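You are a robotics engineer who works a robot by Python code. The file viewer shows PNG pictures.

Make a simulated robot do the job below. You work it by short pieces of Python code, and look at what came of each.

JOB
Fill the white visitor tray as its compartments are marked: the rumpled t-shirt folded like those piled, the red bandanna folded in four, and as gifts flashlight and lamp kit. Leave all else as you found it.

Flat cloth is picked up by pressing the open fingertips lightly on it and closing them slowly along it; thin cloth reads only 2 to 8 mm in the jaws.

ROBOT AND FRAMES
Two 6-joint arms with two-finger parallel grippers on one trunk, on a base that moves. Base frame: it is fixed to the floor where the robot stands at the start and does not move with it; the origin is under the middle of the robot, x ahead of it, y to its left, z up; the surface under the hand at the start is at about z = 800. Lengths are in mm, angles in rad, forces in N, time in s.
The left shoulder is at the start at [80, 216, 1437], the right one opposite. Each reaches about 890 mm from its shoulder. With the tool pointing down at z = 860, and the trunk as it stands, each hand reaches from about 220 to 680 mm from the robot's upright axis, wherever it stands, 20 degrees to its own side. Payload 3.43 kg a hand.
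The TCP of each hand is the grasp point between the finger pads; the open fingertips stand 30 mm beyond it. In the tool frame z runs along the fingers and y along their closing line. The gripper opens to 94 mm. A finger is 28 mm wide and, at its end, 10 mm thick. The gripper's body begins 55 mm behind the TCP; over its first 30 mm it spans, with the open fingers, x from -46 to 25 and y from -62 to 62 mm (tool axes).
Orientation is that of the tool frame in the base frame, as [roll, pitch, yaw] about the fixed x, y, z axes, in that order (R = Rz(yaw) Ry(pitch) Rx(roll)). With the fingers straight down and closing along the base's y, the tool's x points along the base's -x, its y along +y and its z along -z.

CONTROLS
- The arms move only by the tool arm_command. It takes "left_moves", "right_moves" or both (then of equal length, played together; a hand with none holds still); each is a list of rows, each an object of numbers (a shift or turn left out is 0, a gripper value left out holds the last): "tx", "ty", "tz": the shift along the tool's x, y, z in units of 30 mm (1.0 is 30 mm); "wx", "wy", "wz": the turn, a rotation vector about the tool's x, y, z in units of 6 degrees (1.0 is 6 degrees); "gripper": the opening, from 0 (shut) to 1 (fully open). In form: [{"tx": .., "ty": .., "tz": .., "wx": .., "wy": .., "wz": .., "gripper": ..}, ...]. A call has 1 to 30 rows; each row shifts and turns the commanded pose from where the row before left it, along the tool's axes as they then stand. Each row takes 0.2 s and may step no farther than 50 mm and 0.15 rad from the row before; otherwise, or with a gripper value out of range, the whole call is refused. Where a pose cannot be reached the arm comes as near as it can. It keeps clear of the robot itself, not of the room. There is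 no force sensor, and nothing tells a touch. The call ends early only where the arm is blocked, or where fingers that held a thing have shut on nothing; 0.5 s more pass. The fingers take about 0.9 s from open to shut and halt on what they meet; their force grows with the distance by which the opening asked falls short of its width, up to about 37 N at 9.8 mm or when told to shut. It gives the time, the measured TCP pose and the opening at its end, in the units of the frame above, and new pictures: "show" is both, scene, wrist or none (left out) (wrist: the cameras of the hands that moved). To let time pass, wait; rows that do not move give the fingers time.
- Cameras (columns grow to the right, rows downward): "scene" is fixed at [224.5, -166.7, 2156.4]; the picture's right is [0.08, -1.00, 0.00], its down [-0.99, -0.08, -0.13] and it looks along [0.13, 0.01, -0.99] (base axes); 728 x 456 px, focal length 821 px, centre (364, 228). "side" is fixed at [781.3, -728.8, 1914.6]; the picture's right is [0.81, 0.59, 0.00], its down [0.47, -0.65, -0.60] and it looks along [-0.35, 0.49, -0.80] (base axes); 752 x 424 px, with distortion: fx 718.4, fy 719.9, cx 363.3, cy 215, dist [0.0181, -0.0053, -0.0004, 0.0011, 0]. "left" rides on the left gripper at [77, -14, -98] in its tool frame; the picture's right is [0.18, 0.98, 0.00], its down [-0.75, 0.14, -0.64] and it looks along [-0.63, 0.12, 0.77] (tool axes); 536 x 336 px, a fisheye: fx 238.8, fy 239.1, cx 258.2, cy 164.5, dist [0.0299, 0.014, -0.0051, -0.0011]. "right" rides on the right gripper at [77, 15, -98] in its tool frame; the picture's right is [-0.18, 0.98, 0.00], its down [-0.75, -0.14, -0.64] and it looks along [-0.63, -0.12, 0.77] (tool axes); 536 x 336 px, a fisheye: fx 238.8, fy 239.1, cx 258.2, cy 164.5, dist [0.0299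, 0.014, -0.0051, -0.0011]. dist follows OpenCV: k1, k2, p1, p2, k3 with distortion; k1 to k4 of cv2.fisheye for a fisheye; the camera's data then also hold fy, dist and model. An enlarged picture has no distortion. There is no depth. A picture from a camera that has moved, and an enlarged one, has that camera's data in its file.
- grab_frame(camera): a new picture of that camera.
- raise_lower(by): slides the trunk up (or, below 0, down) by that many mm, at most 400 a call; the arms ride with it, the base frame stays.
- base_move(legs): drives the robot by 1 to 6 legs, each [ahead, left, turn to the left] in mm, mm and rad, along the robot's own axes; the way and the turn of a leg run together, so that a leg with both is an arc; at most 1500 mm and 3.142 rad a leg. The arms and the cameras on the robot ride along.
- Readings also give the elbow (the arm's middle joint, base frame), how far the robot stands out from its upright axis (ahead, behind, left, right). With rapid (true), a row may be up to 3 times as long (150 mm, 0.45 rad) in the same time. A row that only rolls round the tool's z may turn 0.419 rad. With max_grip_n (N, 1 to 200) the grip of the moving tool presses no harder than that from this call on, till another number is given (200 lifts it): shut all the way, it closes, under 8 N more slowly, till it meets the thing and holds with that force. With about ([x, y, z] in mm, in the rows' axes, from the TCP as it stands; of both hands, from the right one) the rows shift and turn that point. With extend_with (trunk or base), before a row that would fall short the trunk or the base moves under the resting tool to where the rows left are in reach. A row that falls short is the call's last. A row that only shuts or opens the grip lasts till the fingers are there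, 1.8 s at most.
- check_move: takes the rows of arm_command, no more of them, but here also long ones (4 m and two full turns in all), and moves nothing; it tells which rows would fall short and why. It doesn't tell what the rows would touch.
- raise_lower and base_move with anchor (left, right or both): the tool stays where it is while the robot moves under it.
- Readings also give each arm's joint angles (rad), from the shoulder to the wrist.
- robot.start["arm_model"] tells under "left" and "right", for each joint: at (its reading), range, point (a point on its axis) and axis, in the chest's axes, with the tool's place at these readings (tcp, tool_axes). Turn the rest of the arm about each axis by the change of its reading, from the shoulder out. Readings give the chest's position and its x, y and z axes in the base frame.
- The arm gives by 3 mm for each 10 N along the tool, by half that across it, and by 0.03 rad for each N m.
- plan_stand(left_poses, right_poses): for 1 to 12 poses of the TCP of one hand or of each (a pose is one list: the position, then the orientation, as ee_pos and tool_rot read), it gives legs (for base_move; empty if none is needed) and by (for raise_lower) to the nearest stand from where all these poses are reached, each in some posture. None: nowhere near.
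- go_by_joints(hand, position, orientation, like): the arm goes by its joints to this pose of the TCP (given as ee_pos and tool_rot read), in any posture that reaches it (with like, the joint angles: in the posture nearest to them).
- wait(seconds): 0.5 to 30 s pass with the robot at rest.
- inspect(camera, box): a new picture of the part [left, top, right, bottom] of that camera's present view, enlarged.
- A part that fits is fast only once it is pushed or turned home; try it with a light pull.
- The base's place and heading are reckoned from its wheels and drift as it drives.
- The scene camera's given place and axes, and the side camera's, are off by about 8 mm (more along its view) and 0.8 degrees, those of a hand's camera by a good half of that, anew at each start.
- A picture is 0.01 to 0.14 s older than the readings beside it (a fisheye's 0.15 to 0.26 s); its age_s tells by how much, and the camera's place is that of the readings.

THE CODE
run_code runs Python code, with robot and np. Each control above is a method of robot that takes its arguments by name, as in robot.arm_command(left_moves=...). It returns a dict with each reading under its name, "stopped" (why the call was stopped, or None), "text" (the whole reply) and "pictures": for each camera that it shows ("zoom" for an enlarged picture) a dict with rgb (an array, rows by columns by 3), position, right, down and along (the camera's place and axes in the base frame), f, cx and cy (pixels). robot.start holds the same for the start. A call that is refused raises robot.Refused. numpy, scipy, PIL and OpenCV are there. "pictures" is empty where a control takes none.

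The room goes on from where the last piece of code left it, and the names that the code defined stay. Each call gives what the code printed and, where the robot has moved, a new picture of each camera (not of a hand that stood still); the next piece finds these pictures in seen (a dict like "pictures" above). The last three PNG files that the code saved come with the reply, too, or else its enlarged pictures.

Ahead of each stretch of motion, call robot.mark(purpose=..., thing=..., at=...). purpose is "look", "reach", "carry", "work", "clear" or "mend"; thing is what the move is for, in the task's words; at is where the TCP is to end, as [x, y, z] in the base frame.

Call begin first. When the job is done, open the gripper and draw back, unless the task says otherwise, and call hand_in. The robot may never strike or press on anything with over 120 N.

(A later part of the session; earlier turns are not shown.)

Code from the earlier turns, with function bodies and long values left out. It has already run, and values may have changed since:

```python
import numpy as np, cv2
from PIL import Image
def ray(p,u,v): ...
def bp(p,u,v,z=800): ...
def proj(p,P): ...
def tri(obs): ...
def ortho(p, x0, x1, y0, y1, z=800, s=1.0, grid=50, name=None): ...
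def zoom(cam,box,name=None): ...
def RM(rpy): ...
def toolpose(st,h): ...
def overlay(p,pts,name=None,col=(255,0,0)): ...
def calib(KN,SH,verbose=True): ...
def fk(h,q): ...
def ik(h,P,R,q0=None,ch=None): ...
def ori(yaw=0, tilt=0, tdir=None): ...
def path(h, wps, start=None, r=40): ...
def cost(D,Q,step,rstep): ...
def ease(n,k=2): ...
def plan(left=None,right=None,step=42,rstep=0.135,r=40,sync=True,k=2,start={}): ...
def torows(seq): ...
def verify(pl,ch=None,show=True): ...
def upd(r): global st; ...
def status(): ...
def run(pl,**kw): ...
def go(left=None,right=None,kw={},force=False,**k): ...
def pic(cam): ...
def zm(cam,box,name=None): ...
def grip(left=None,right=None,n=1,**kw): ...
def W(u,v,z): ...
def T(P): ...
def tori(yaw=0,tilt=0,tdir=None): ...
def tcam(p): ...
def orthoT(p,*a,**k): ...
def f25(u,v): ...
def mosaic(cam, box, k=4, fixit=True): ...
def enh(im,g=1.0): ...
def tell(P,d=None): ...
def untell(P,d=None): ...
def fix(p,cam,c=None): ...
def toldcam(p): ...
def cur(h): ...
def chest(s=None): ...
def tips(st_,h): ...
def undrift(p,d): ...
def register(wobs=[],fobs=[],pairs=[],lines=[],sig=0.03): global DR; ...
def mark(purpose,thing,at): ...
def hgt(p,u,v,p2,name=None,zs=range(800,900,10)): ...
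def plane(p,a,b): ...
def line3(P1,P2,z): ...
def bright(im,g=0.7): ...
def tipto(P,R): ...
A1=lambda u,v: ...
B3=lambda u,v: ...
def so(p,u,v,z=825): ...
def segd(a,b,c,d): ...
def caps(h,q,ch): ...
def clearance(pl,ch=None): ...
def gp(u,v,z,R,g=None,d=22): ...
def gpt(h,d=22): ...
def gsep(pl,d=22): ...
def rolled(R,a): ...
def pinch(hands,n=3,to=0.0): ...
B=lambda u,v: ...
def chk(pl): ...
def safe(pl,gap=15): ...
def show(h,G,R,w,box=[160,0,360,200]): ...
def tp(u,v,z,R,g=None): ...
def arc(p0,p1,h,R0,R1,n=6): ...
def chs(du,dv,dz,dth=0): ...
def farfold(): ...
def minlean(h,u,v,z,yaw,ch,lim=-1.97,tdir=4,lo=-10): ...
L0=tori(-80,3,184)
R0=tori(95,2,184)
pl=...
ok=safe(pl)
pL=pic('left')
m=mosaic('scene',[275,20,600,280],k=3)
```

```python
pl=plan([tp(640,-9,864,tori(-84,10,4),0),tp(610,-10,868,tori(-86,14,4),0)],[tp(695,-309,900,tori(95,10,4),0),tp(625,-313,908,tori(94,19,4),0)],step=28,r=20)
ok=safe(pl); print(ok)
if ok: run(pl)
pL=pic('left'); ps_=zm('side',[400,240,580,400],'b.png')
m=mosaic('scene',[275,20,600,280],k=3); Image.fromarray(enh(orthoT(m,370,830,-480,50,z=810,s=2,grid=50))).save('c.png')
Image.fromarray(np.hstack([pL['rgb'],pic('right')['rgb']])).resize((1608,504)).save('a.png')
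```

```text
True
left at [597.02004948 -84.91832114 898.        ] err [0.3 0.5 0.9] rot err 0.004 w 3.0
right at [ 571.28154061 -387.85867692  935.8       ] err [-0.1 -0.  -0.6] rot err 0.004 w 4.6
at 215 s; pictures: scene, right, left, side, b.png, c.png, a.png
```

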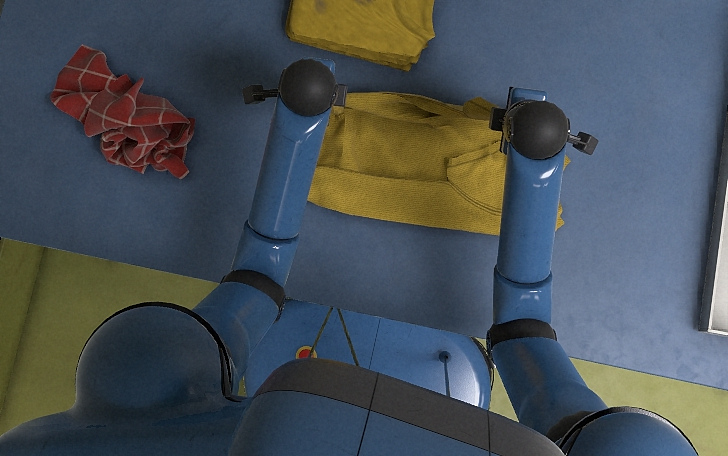

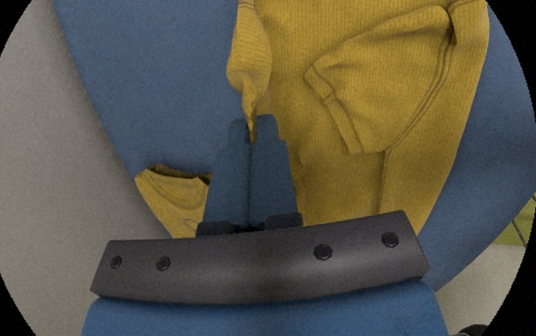

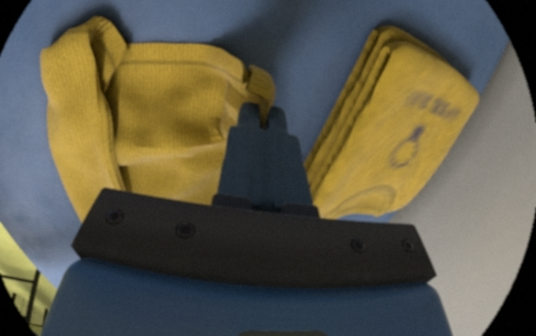

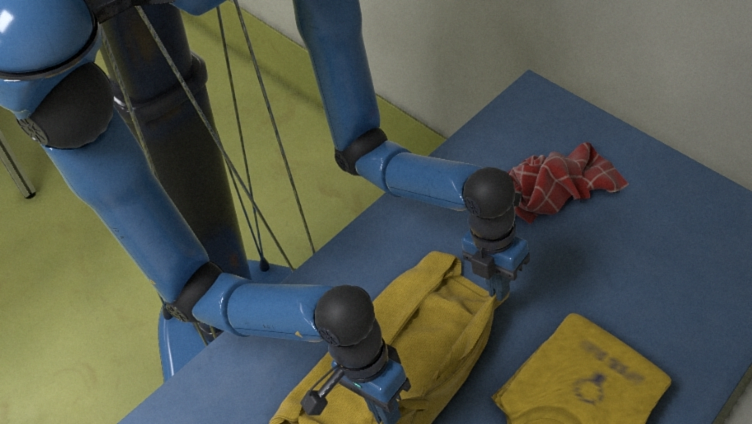

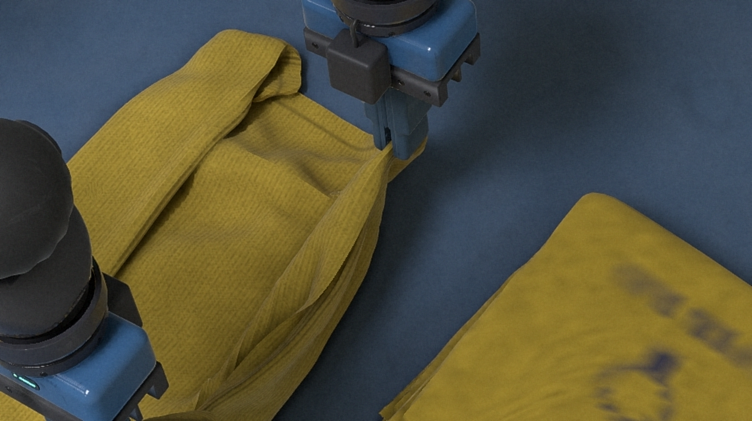

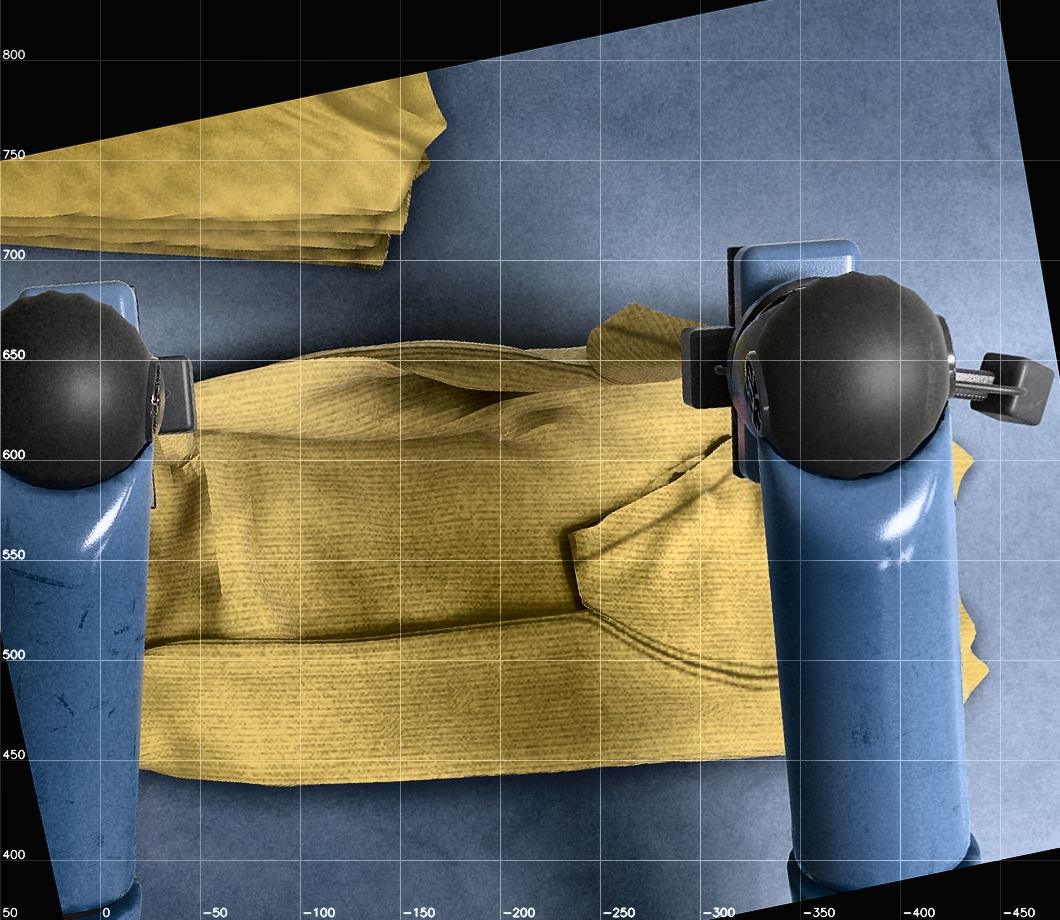

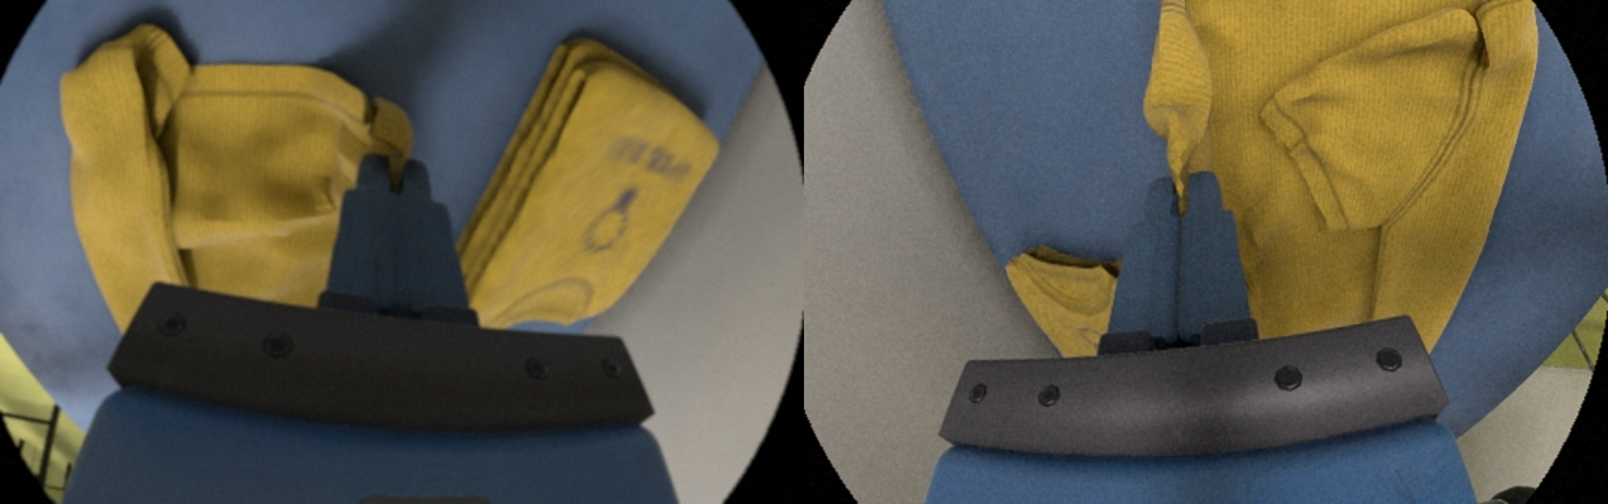

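```python
pl=plan([tp(588,-6,856,tori(-88,16,4),0),tp(572,-2,826,tori(-88,18,4),0)],[tp(555,-317,885,tori(93,21,4),0),tp(522,-321,832,tori(92,20,4),0)],step=26,r=25)
ok=safe(pl); print(ok)
if ok: run(pl)
pL=pic('left'); ps_=zm('side',[300,230,540,424],'b.png')
m=mosaic('scene',[275,20,600,280],k=3); Image.fromarray(enh(orthoT(m,370,830,-480,50,z=810,s=2,grid=50))).save('c.png')
Image.fromarray(np.hstack([pL['rgb'],pic('right')['rgb']])).resize((1608,504)).save('a.png')
```

```text
True
left at [557.94029666 -73.12370713 854.4       ] err [-0.1 -0.5 -0.1] rot err 0.008 w 3.0
right at [ 467.29866424 -382.80086882  859.9       ] err [-0.4  0.1 -0.3] rot err 0.008 w 4.6
at 217 s; pictures: scene, right, left, side, b.png, c.png, a.png
```

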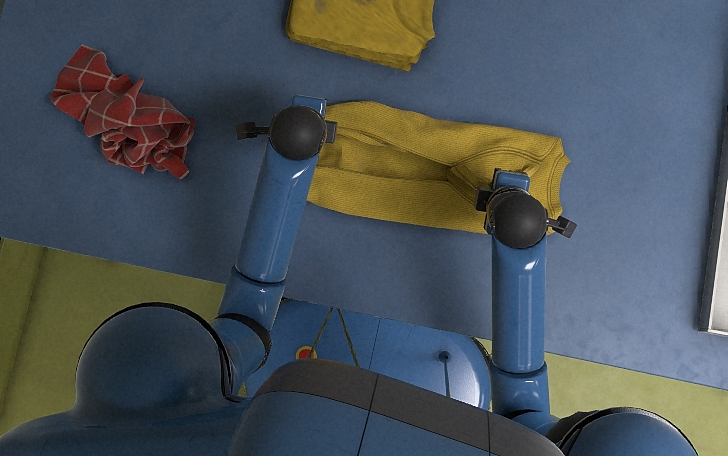

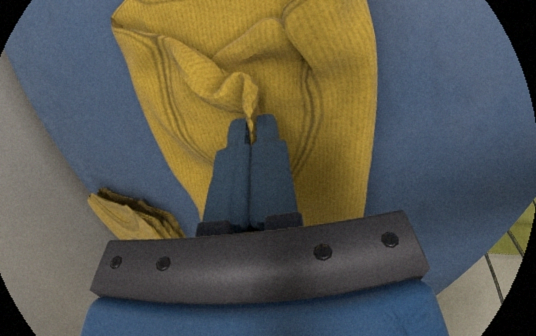

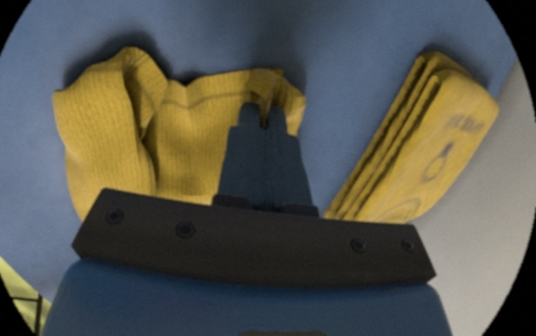

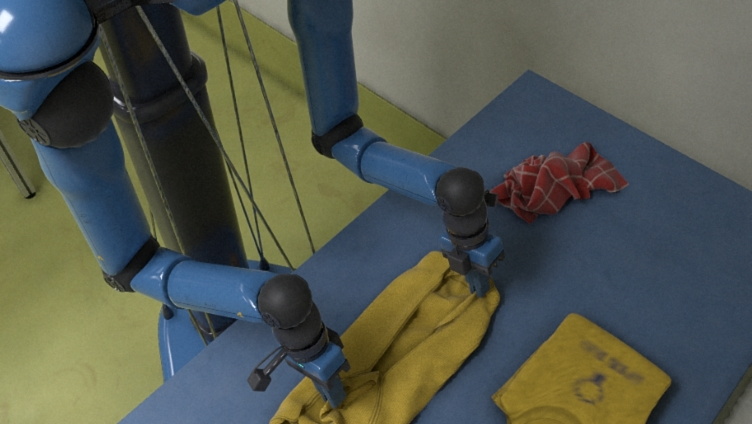

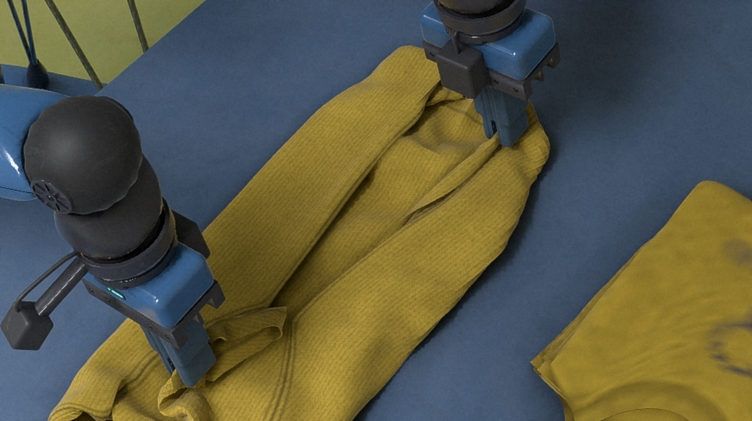

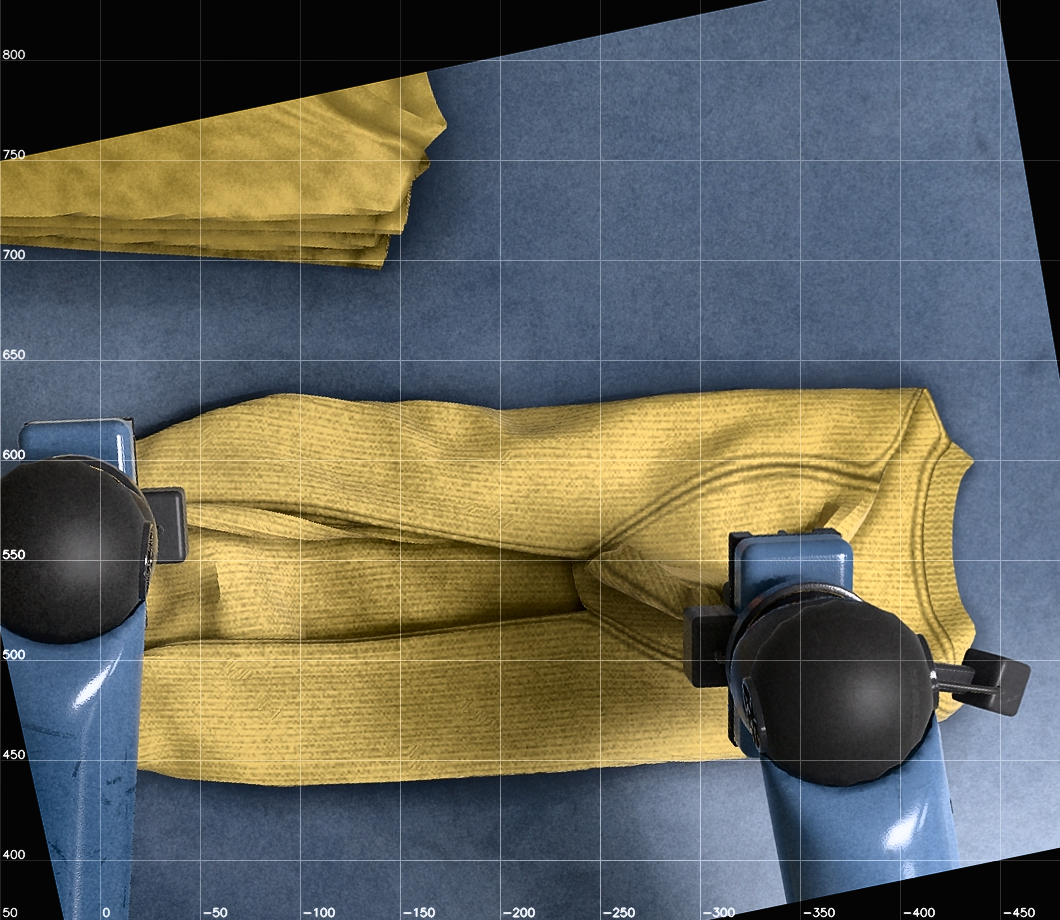

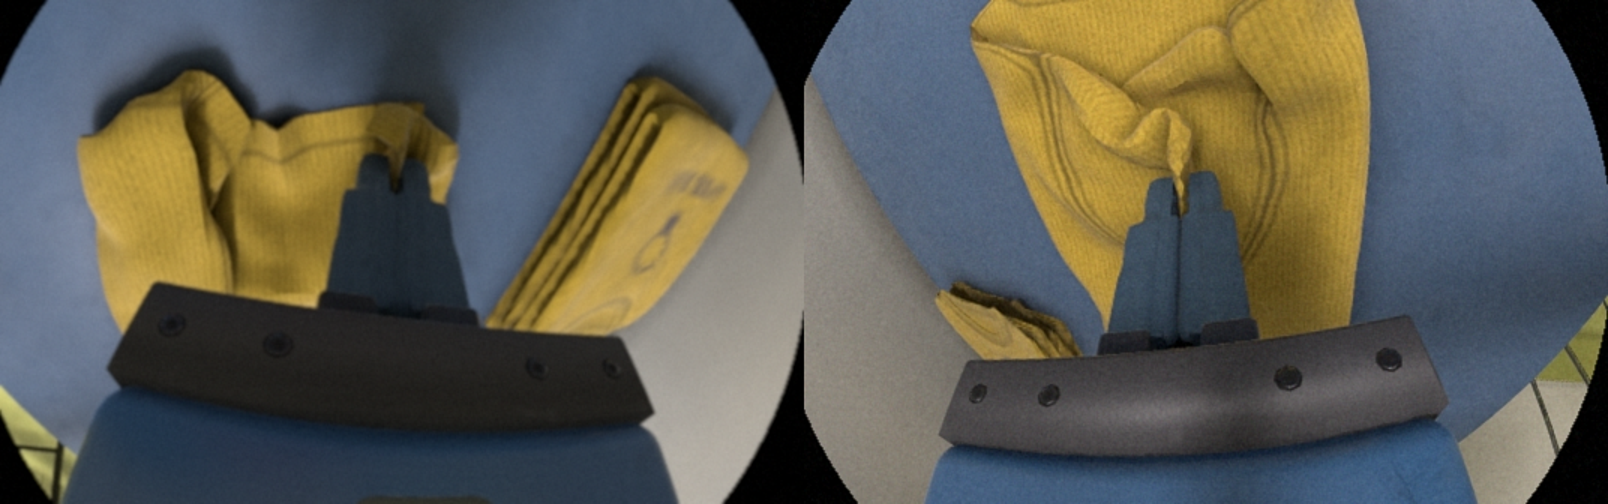

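```python
mark('clear','t-shirt far side',W(470,-324,995))
grip(left=0.22,right=0.24)
pl=plan([tp(560,-3,824,tori(-88,10,4),0.22),tp(542,-4,823,tori(-88,8,4),0.22),tp(540,-4,852,tori(-88,14,4),0.3)],
        [tp(505,-322,828,tori(92,11,4),0.24),tp(470,-324,827,tori(92,9,4),0.24),tp(466,-324,858,tori(92,15,4),0.3)],step=22,r=8)
ok=safe(pl); print(ok)
if ok:
    run(pl); r_=robot.raise_lower(by=130); upd(r_); status()
ps_=zm('side',[260,230,540,424],'b.png')
m=mosaic('scene',[275,20,600,280],k=3); Image.fromarray(enh(orthoT(m,370,730,-480,50,z=812,s=2.2,grid=50))).save('c.png')
Image.fromarray(np.hstack([pic('left')['rgb'],pic('right')['rgb']])).resize((1608,504)).save('a.png')
```

```text
grip None 21.1 22.4 [537.7, -53.6, 854.0] [459.6, -366.7, 860.0]
True
left at [527.80016681 -70.97601704 881.4       ] err [-0.3 -0.2  0.3] rot err 0.005 w 29.0
right at [ 413.90200579 -379.0676575   886.6       ] err [-0.4 -0.  -0.4] rot err 0.006 w 28.7
left [ 527.7230553   -70.37264832 1010.8       ] z [ 0.24 -0.01 -0.97] y [ 0.97 -0.09  0.24] w 29.0 q [-0.099, -0.04, 0.0, 2.166, -0.051, -1.887, -1.44]
right [ 413.61743355 -378.65653873 1016.4       ] z [ 0.26 -0.01 -0.96] y [-0.96  0.09 -0.26] w 28.7 q [-0.316, -0.202, 0.0, 2.34, -0.059, -1.878, -1.335]
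t 226.3 base [49.5, -192.5, -0.112] chest [50.0, -192.0, 1437.2]
at 226 s; pictures: scene, right, left, side, b.png, c.png, a.png
```

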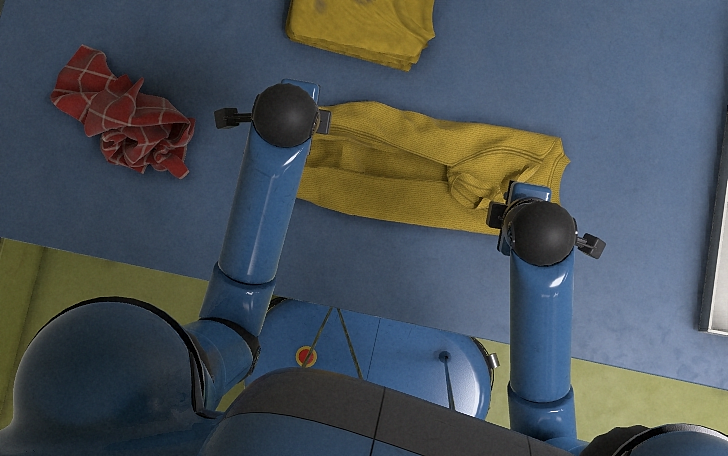

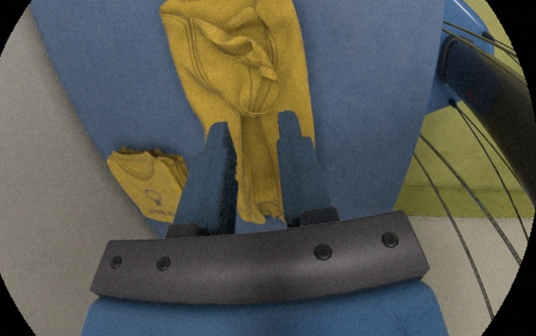

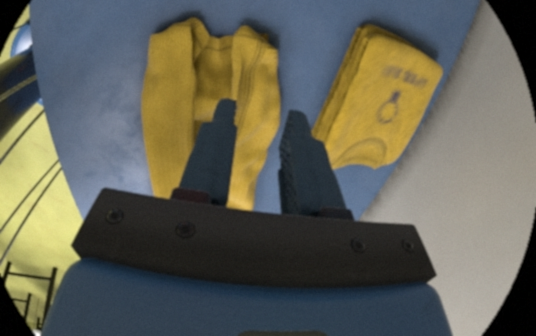

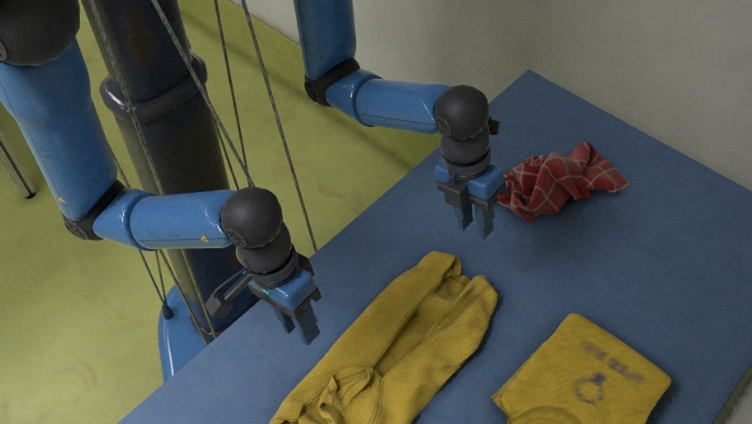

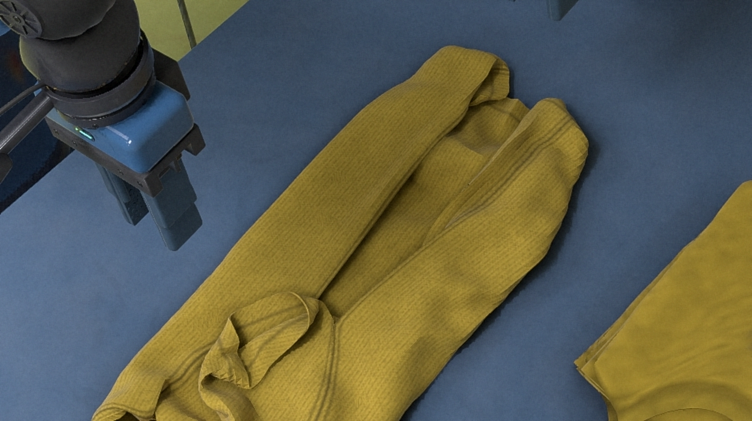

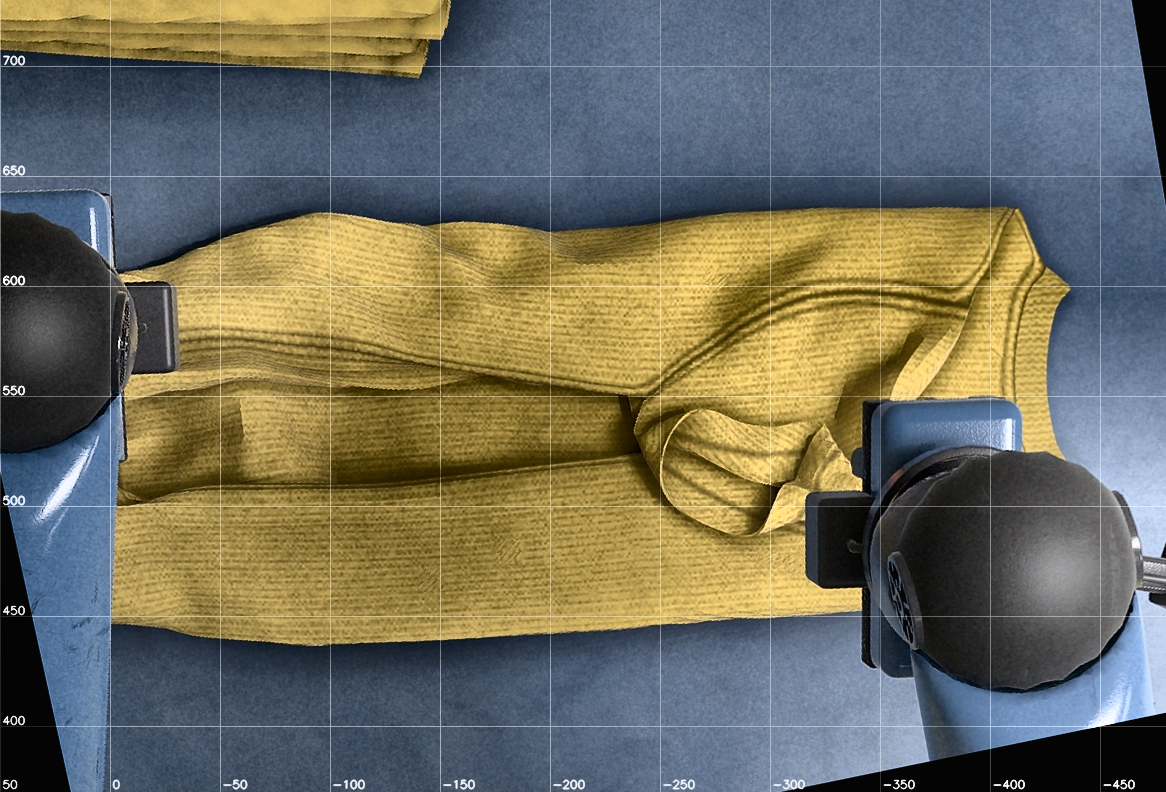

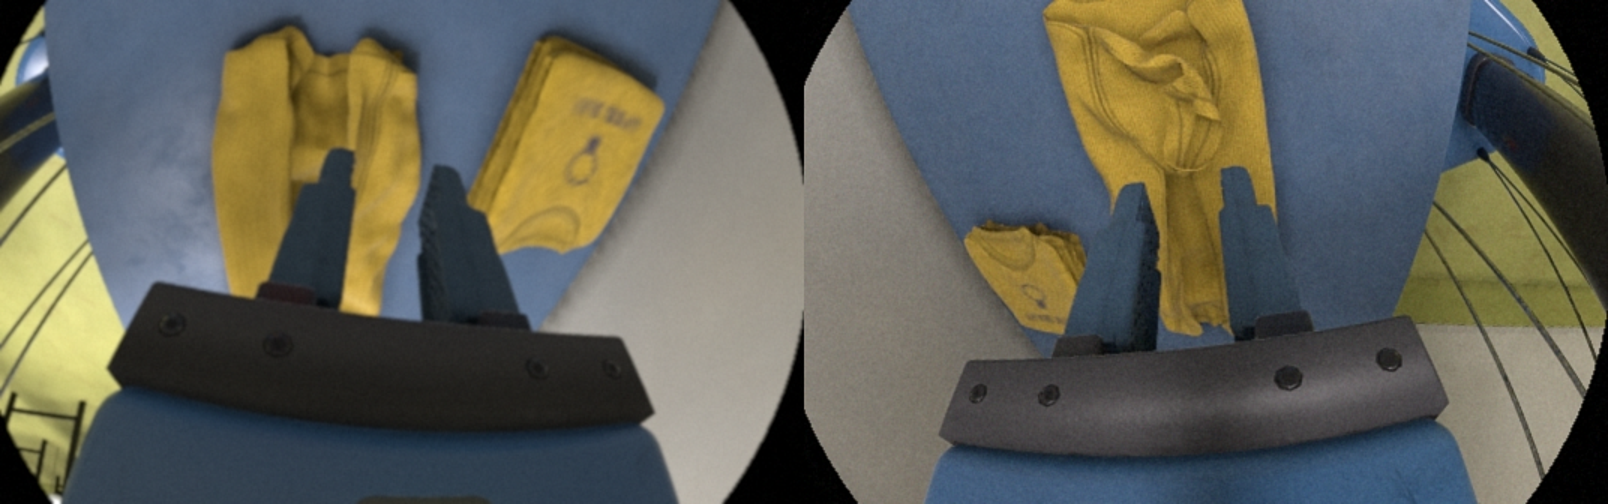

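```python
pr=zm('right',[150,0,320,130],'a.png')
ps=zm('scene',[430,120,560,230],'b.png')
pd=zm('side',[300,340,420,424],'c.png')
```

```text
at 226 s; pictures: a.png, b.png, c.png
```

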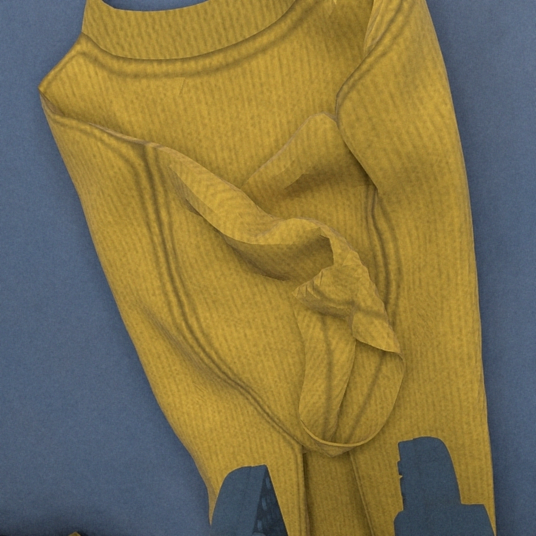

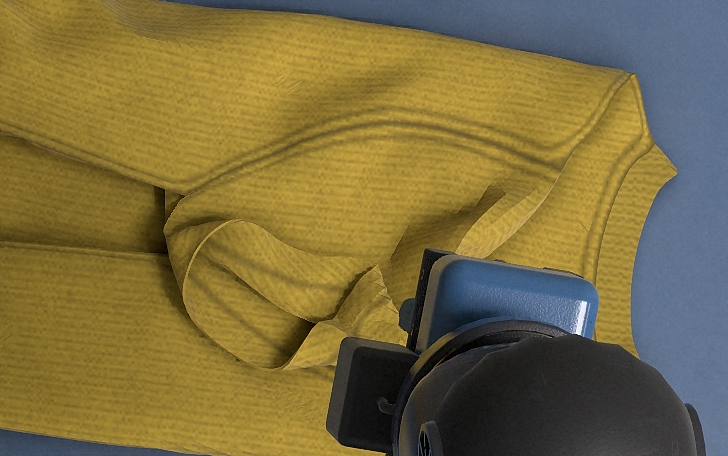

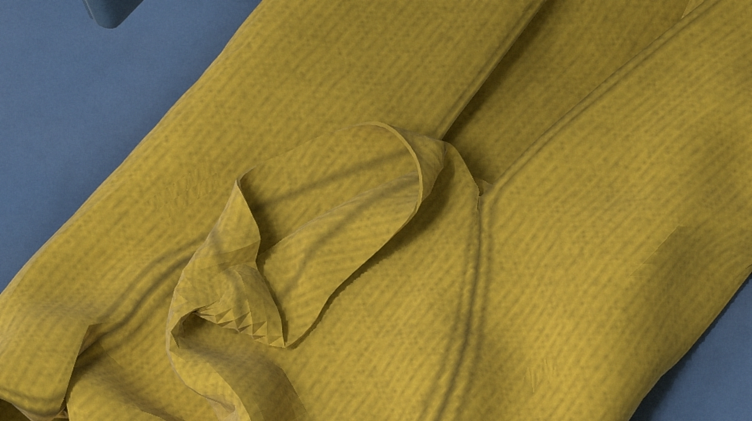

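```python
def t3(*o):
    P,e=tri(list(o)); return T(P).round(1),np.round(e,1)
print('tip',t3((pr,295,293),(ps,377,265),(pd,286,347)))
print('near pt',t3((pr,402,355),(ps,283,368),(pd,236,181)))
print('notch',t3((pr,352,338),(ps,316,323),(pd,257,263)))
print('armpit',t3((pr,302,448),(ps,186,193),(pd,481,195)))
print('far sh corner',t3((pr,41,88),(ps,633,73)))
print('neck pt',t3((pr,88,0),(ps,676,175)))
print('sh seam',t3((pr,155,143),(ps,567,162)))
print('near seam',t3((pr,370,187),(pd,95,325)))
print('curl top',t3((pr,326,228),(pd,168,335)))
print('mouth',t3((pr,335,447),(ps,215,228),(pd,421,180)))
```

```text
tip (array([ 535.8, -322.9,  817.3]), array([0.9, 1.1, 0.8]))
near pt (array([ 486.3, -293.5,  822.4]), array([1.6, 0.8, 1. ]))
notch (array([ 509.2, -304.3,  817.9]), array([4.2, 1.4, 4.1]))
armpit (array([ 548.2, -242.9,  821.5]), array([1.3, 0.5, 1. ]))
far sh corner (array([ 636.5, -412.4,  808.8]), array([0.2, 0.2]))
neck pt (array([ 596.6, -434.7,  815.2]), array([0.8, 0.8]))
sh seam (array([ 592.1, -389.5,  809.6]), array([3.9, 3.9]))
near seam (array([ 490.4, -361.9,  828.6]), array([0.8, 0.8]))
curl top (array([ 510.5, -349.5,  830.7]), array([1.1, 1.1]))
mouth (array([ 530.6, -253.4,  831.1]), array([8.4, 4.9, 4. ]))
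at 226 s; pictures: none, as the robot has not moved
```

```python
pl_=zm('left',[135,5,295,105],'a.png')
pd=zm('side',[400,240,520,330],'b.png')
pL=pic('left')
Image.fromarray(enh(orthoT(pl_,420,660,-90,60,z=812,s=4,grid=20))).save('c.png')
```

```text
at 226 s; pictures: a.png, b.png, c.png
```

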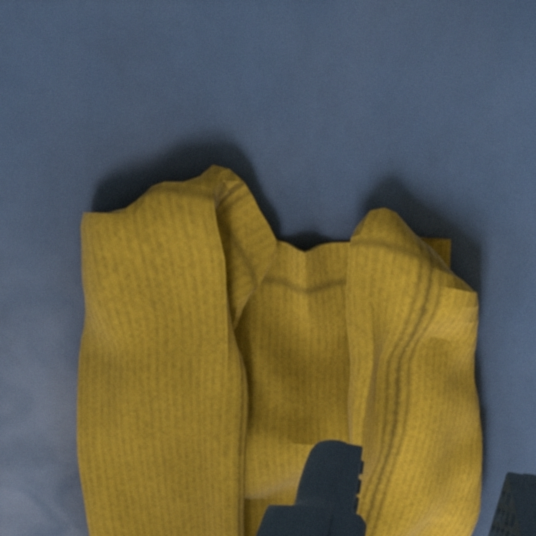

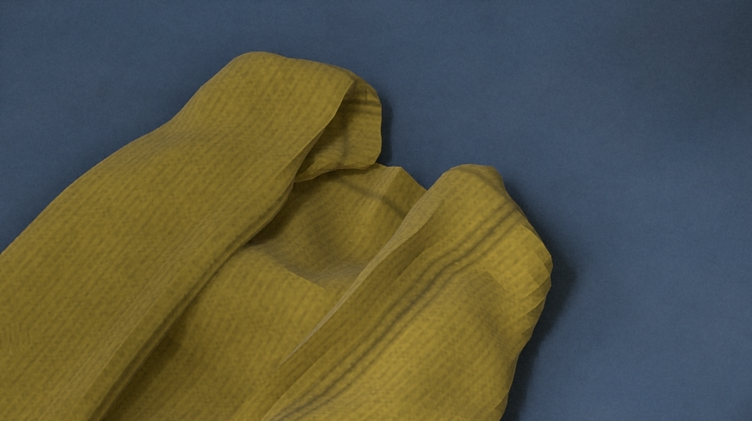

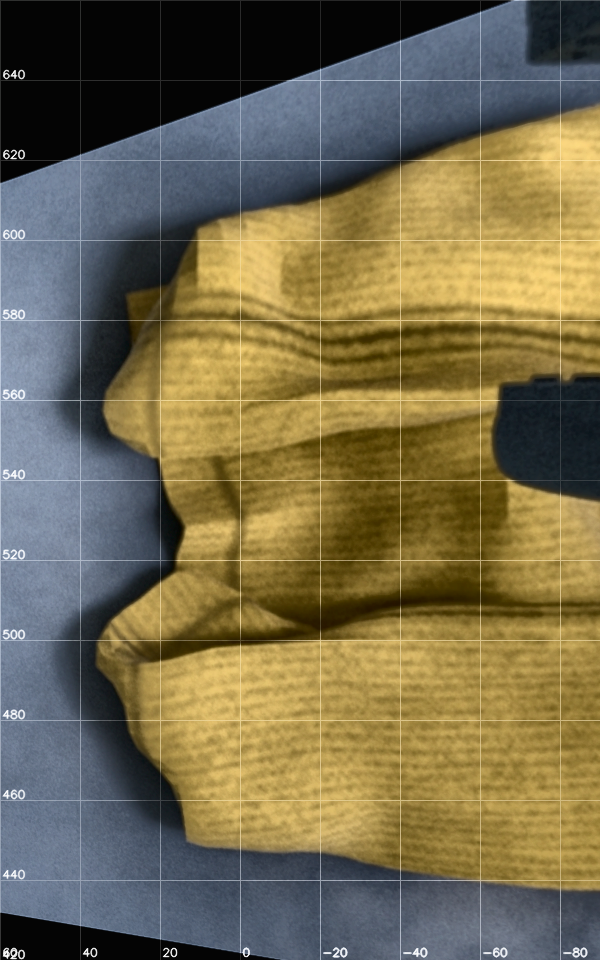

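```python
def ori2(yaw,fwd,left):
    # fingertips lean 'fwd' deg toward +u and 'left' deg toward +v
    z=np.array([np.tan(np.radians(fwd)),np.tan(np.radians(left))]); t=np.degrees(np.arctan(np.linalg.norm(z)))
    return tori(yaw,t,np.degrees(np.arctan2(z[1],z[0])))
def pose_test(L,R,ch,qL=None,qR=None):
    a,ea=ik('left',L[0],L[1],qL if qL is not None else [0,0.2,0,1.6,0,-1.6,0],ch); b,eb=ik('right',R[0],R[1],qR if qR is not None else [0,0.3,0,1.4,0,-1.6,-2.3],ch)
    CL=caps('left',a,ch); CR=caps('right',b,ch)
    g=min((segd(p,q,r,s)-r1-r2,i,j) for i,(p,q,r1) in enumerate(CL) for j,(r,s,r2) in enumerate(CR))
    print('L',a.round(2),round(ea,1),'R',b.round(2),round(eb,1),'gap',np.round(g).astype(int))
for dz in(-60,-75):
    ch=chs(0,0,dz); print(dz)
    pose_test(tp(476,12,805,ori2(0,22,-4)),tp(578,12,805,ori2(178,0,-3)),ch)
    pose_test(tp(480,-50,905,ori2(0,26,8)),tp(584,-50,905,ori2(178,4,10)),ch)
    for dv in(-316,-360):
        ch=chs(0,dv,dz)
        pose_test(tp(492,-400,840,ori2(0,26,18)),tp(598,-400,840,ori2(170,0,18)),ch)
        pose_test(tp(490,-417,805,ori2(0,22,5)),tp(605,-417,805,ori2(170,0,5)),ch)
```

```text
-60
L [ 0.01 -0.39  0.    2.06  0.06 -1.28  0.01] 0.0 R [-0.82  0.91  0.    0.31 -0.04 -1.26 -2.3 ] 0.0 gap [59  2  2]
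L [-0.47 -0.3   0.    2.29 -0.32 -1.63  0.42] 0.0 R [-0.68  0.47  0.    1.42  0.1  -1.73 -2.43] 0.0 gap [28  2  1]
L [-0.66 -0.2   0.    1.97 -0.51 -1.6   0.63] 0.0 R [-0.54  0.41  0.    1.29  0.27 -1.54 -2.44] 0.0 gap [15  2  1]
L [-0.56 -0.23  0.    1.93 -0.28 -1.43  0.58] 0.0 R [-0.59  0.5   0.    1.07  0.07 -1.52 -2.41] 0.0 gap [23  2  1]
L [-0.53 -0.27  0.    2.03 -0.48 -1.53  0.52] 0.0 R [-0.61  0.49  0.    1.17  0.26 -1.48 -2.38] 0.0 gap [29  2  1]
L [-0.41 -0.29  0.    1.98 -0.24 -1.38  0.44] 0.0 R [-0.66  0.59  0.    0.91  0.07 -1.45 -2.34] 0.0 gap [37  2  1]
-75
L [ 0.01 -0.39  0.    2.11  0.06 -1.33  0.01] 0.0 R [-0.82  0.83  0.    0.53 -0.04 -1.39 -2.3 ] 0.0 gap [57  2  1]
L [-0.47 -0.29  0.    2.33 -0.32 -1.68  0.4 ] 0.0 R [-0.68  0.48  0.    1.46  0.1  -1.77 -2.43] 0.0 gap [27  2  1]
L [-0.66 -0.19  0.    2.01 -0.51 -1.64  0.6 ] 0.0 R [-0.54  0.41  0.    1.33  0.27 -1.59 -2.43] 0.0 gap [14  2  1]
L [-0.56 -0.23  0.    1.98 -0.28 -1.48  0.57] 0.0 R [-0.59  0.49  0.    1.13  0.07 -1.57 -2.4 ] 0.0 gap [20  2  1]
L [-0.53 -0.26  0.    2.08 -0.48 -1.57  0.5 ] 0.0 R [-0.61  0.49  0.    1.21  0.26 -1.52 -2.37] 0.0 gap [27  2  1]
L [-0.41 -0.29  0.    2.03 -0.24 -1.43  0.43] 0.0 R [-0.66  0.58  0.    0.97  0.07 -1.51 -2.34] 0.0 gap [34  2  1]
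at 226 s; pictures: none, as the robot has not moved
```

```python
mark('reach','t-shirt hem',W(578,12,835))
r_=robot.raise_lower(by=-70); upd(r_)
LH=ori2(0,17,-4); RH=ori2(178,0,-3)
pl=plan([tp(492,22,900,ori2(-30,20,-4),0.5),tp(478,14,856,LH,0.58)],[tp(580,-90,905,ori2(150,6,4),0.5),tp(578,12,856,RH,0.58)],r=60)
ok=safe(pl); print(ok); clearance(pl); verify(pl)
pl3=plan([tp(478,14,805,LH,0.58)],[tp(578,12,805,RH,0.58)],start={h:pl[h][-1][:2] for h in pl})
full={h:pl[h]+pl3[h][1:] for h in pl}; print(safe(full))
```

```text
True
arm gap [232, 223, 206, 181, 156, 133, 114, 97, 84, 73, 63, 52, 45, 38, 34] lowest body z 924
left rows 14 maxerr 0.0 bad [] qmin [-0.1  -0.31  0.    2.17 -0.05 -1.89 -1.44] qmax [ 0.04 -0.04  0.    2.3   0.07 -1.61  0.02] dq 0.13 elbow end [ 100.   19. 1012.]
right rows 14 maxerr 0.0 bad [] qmin [-0.82 -0.2   0.    0.8  -0.06 -1.91 -2.31] qmax [-0.31  0.76  0.    2.34 -0.01 -1.6  -1.34] dq 0.19 elbow end [ 329. -246. 1130.]
True
at 228 s; pictures: scene, right, left, side
```

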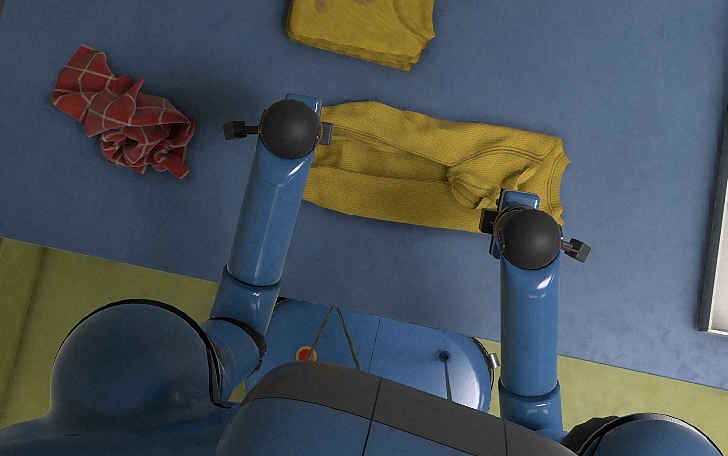

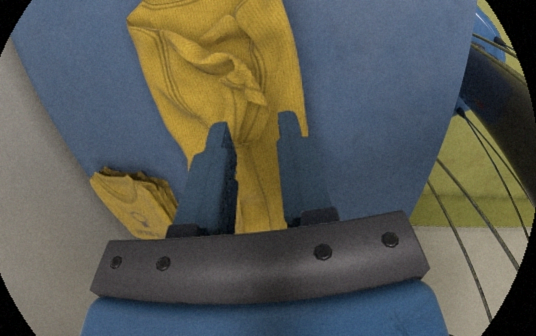

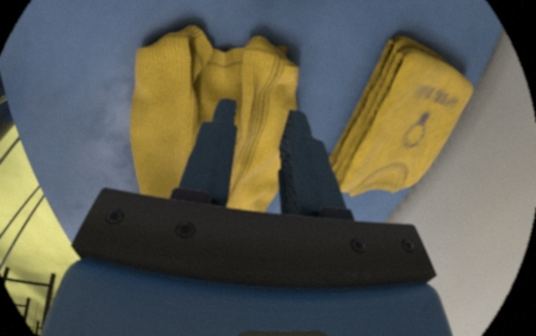

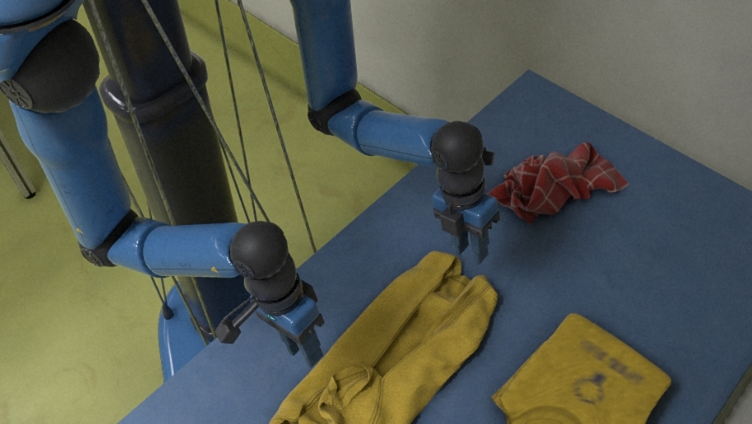

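```python
run(pl)
pL=pic('left'); pR=pic('right')
Image.fromarray(np.hstack([orthoT(pL,420,640,-80,80,z=815,s=3.5,grid=20),orthoT(pR,420,640,-80,80,z=815,s=3.5,grid=20)])).save('a.png')
ps=zm('scene',[470,110,600,250],'b.png')
m=mosaic('scene',[275,60,600,280],k=3); Image.fromarray(enh(orthoT(m,400,700,-480,50,z=812,s=2.2,grid=50))).save('c.png')
```

```text
left at [466.62625003 -42.82940258 884.7       ] err [-1.  -0.3  0.1] rot err 0.005 w 54.5
right at [574.74841844 -57.451533   885.3       ] err [-0.4  1.  -0.7] rot err 0.003 w 53.5
at 231 s; pictures: scene, right, left, side, a.png, b.png, c.png
```

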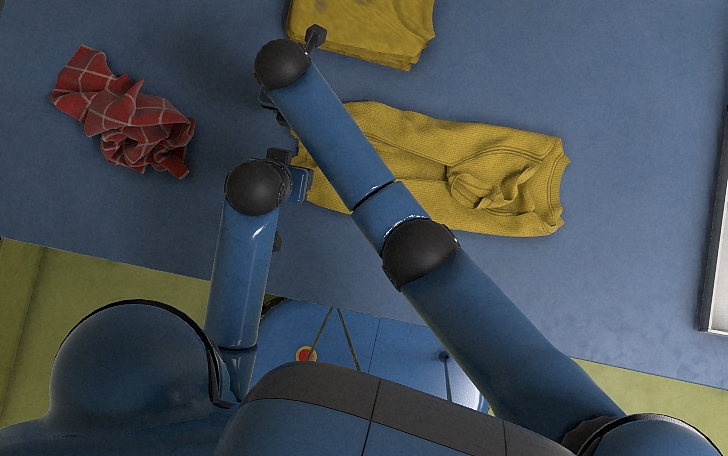

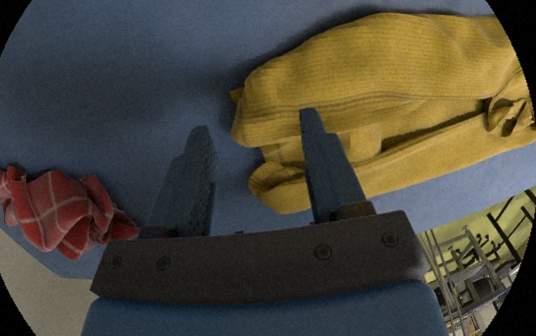

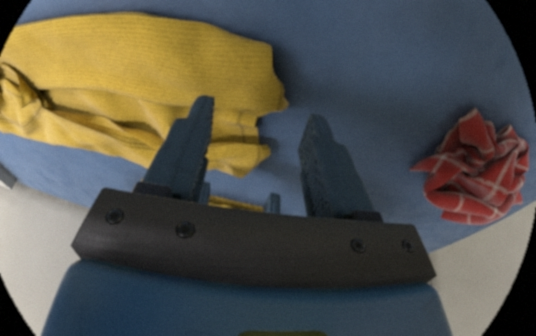

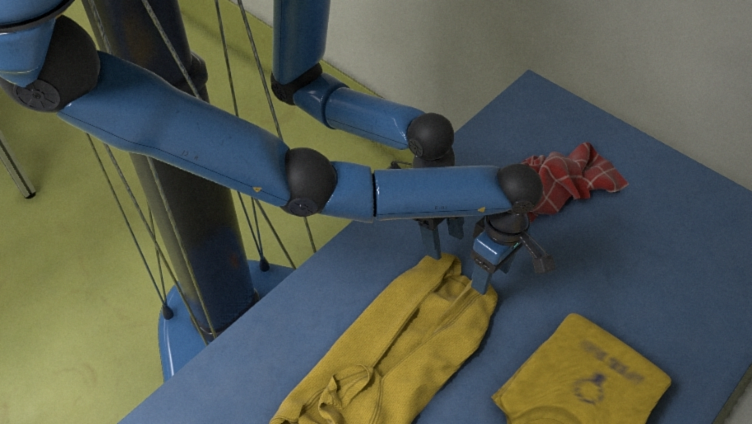

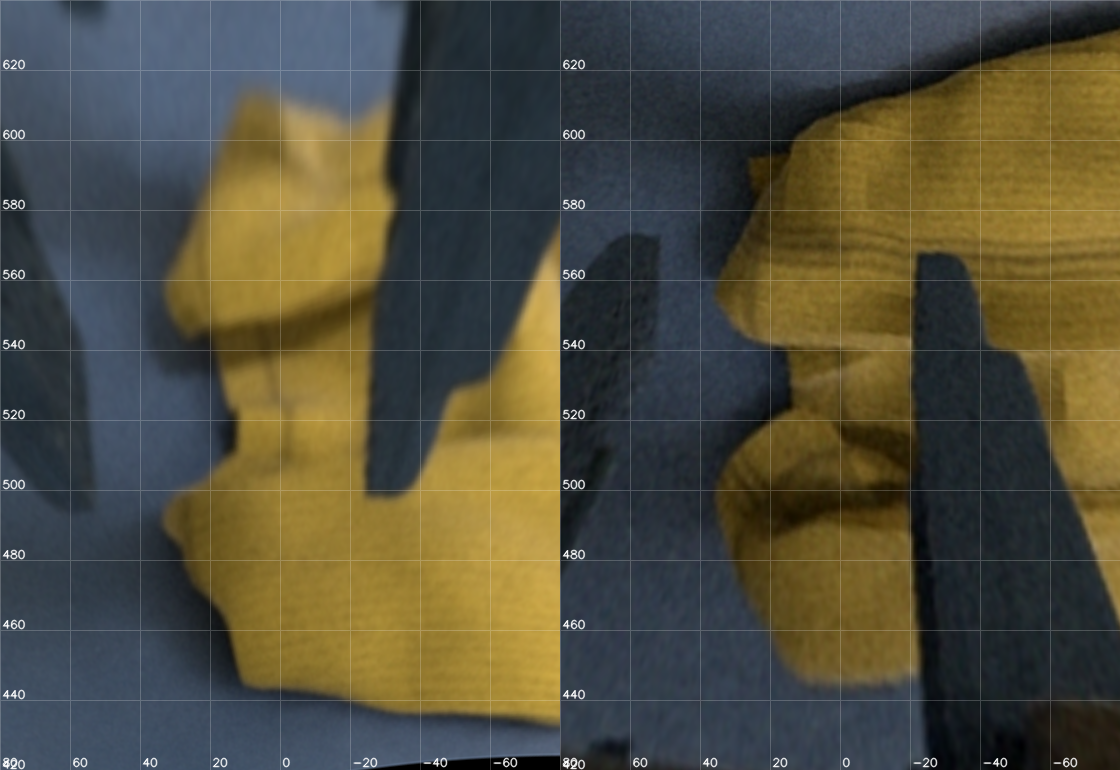

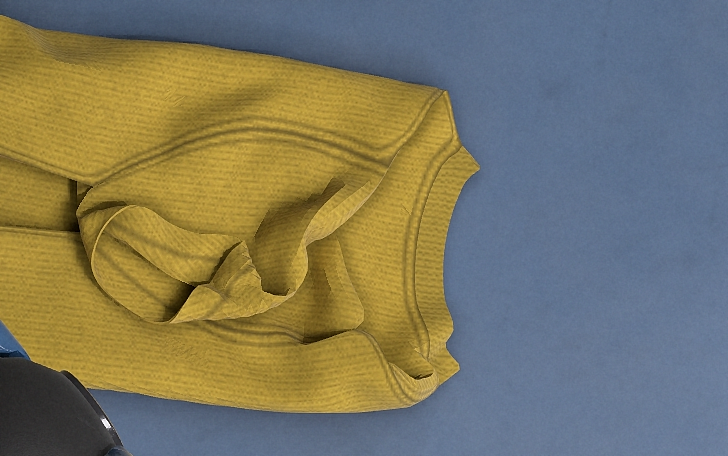

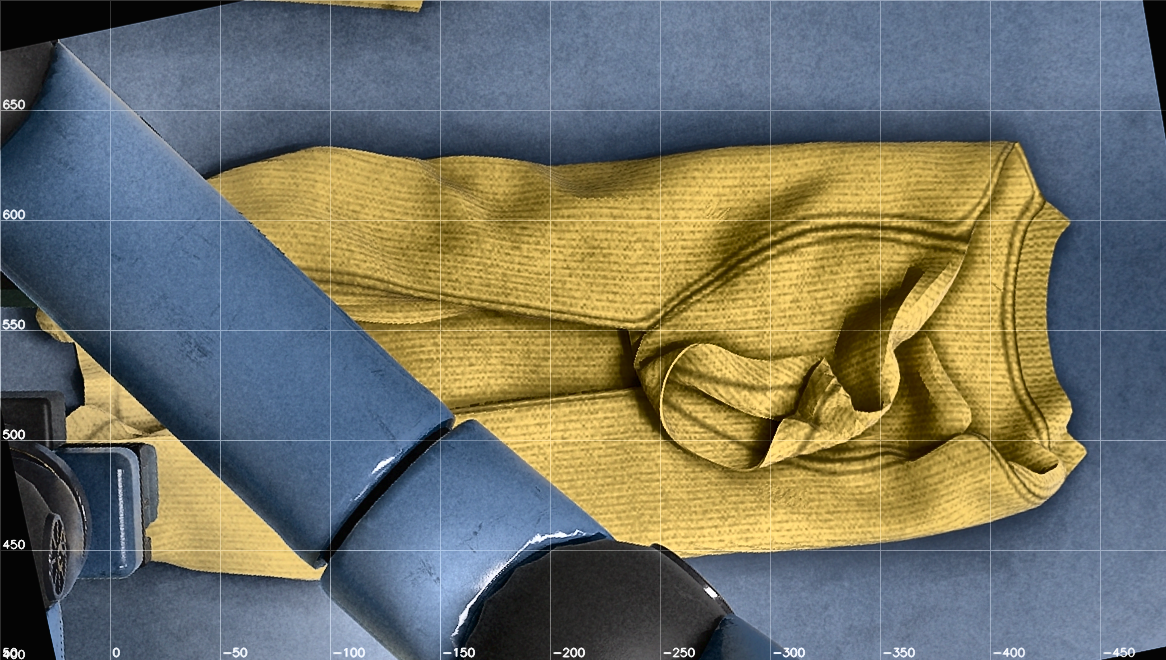

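```python
LH=ori2(0,17,-5); RH=ori2(178,0,-4)
pl=plan([tp(478,13,806.5,LH,0.58)],[tp(577,13,804.5,RH,0.58)],step=20)
ok=safe(pl); print(ok)
if ok:
    run(pl); pinch(['left','right'],n=3)
Image.fromarray(np.hstack([pic('left')['rgb'],pic('right')['rgb']])).resize((1608,504)).save('a.png')
zm('left',[190,50,330,170],'b.png'); zm('right',[180,60,320,180],'c.png')
```

```text
True
left at [468.21748739 -43.09010102 835.8       ] err [ 0.7 -0.1  0.7] rot err 0.003 w 54.5
right at [574.34870776 -57.43632222 835.2       ] err [-0.  -0.6  0.8] rot err 0.004 w 53.5
pinch None 239.4 3.6 5.6 [469.3  15.7 836.7] [576.5  14.  835.6]
at 241 s; pictures: scene, right, left, side, a.png, b.png, c.png
```

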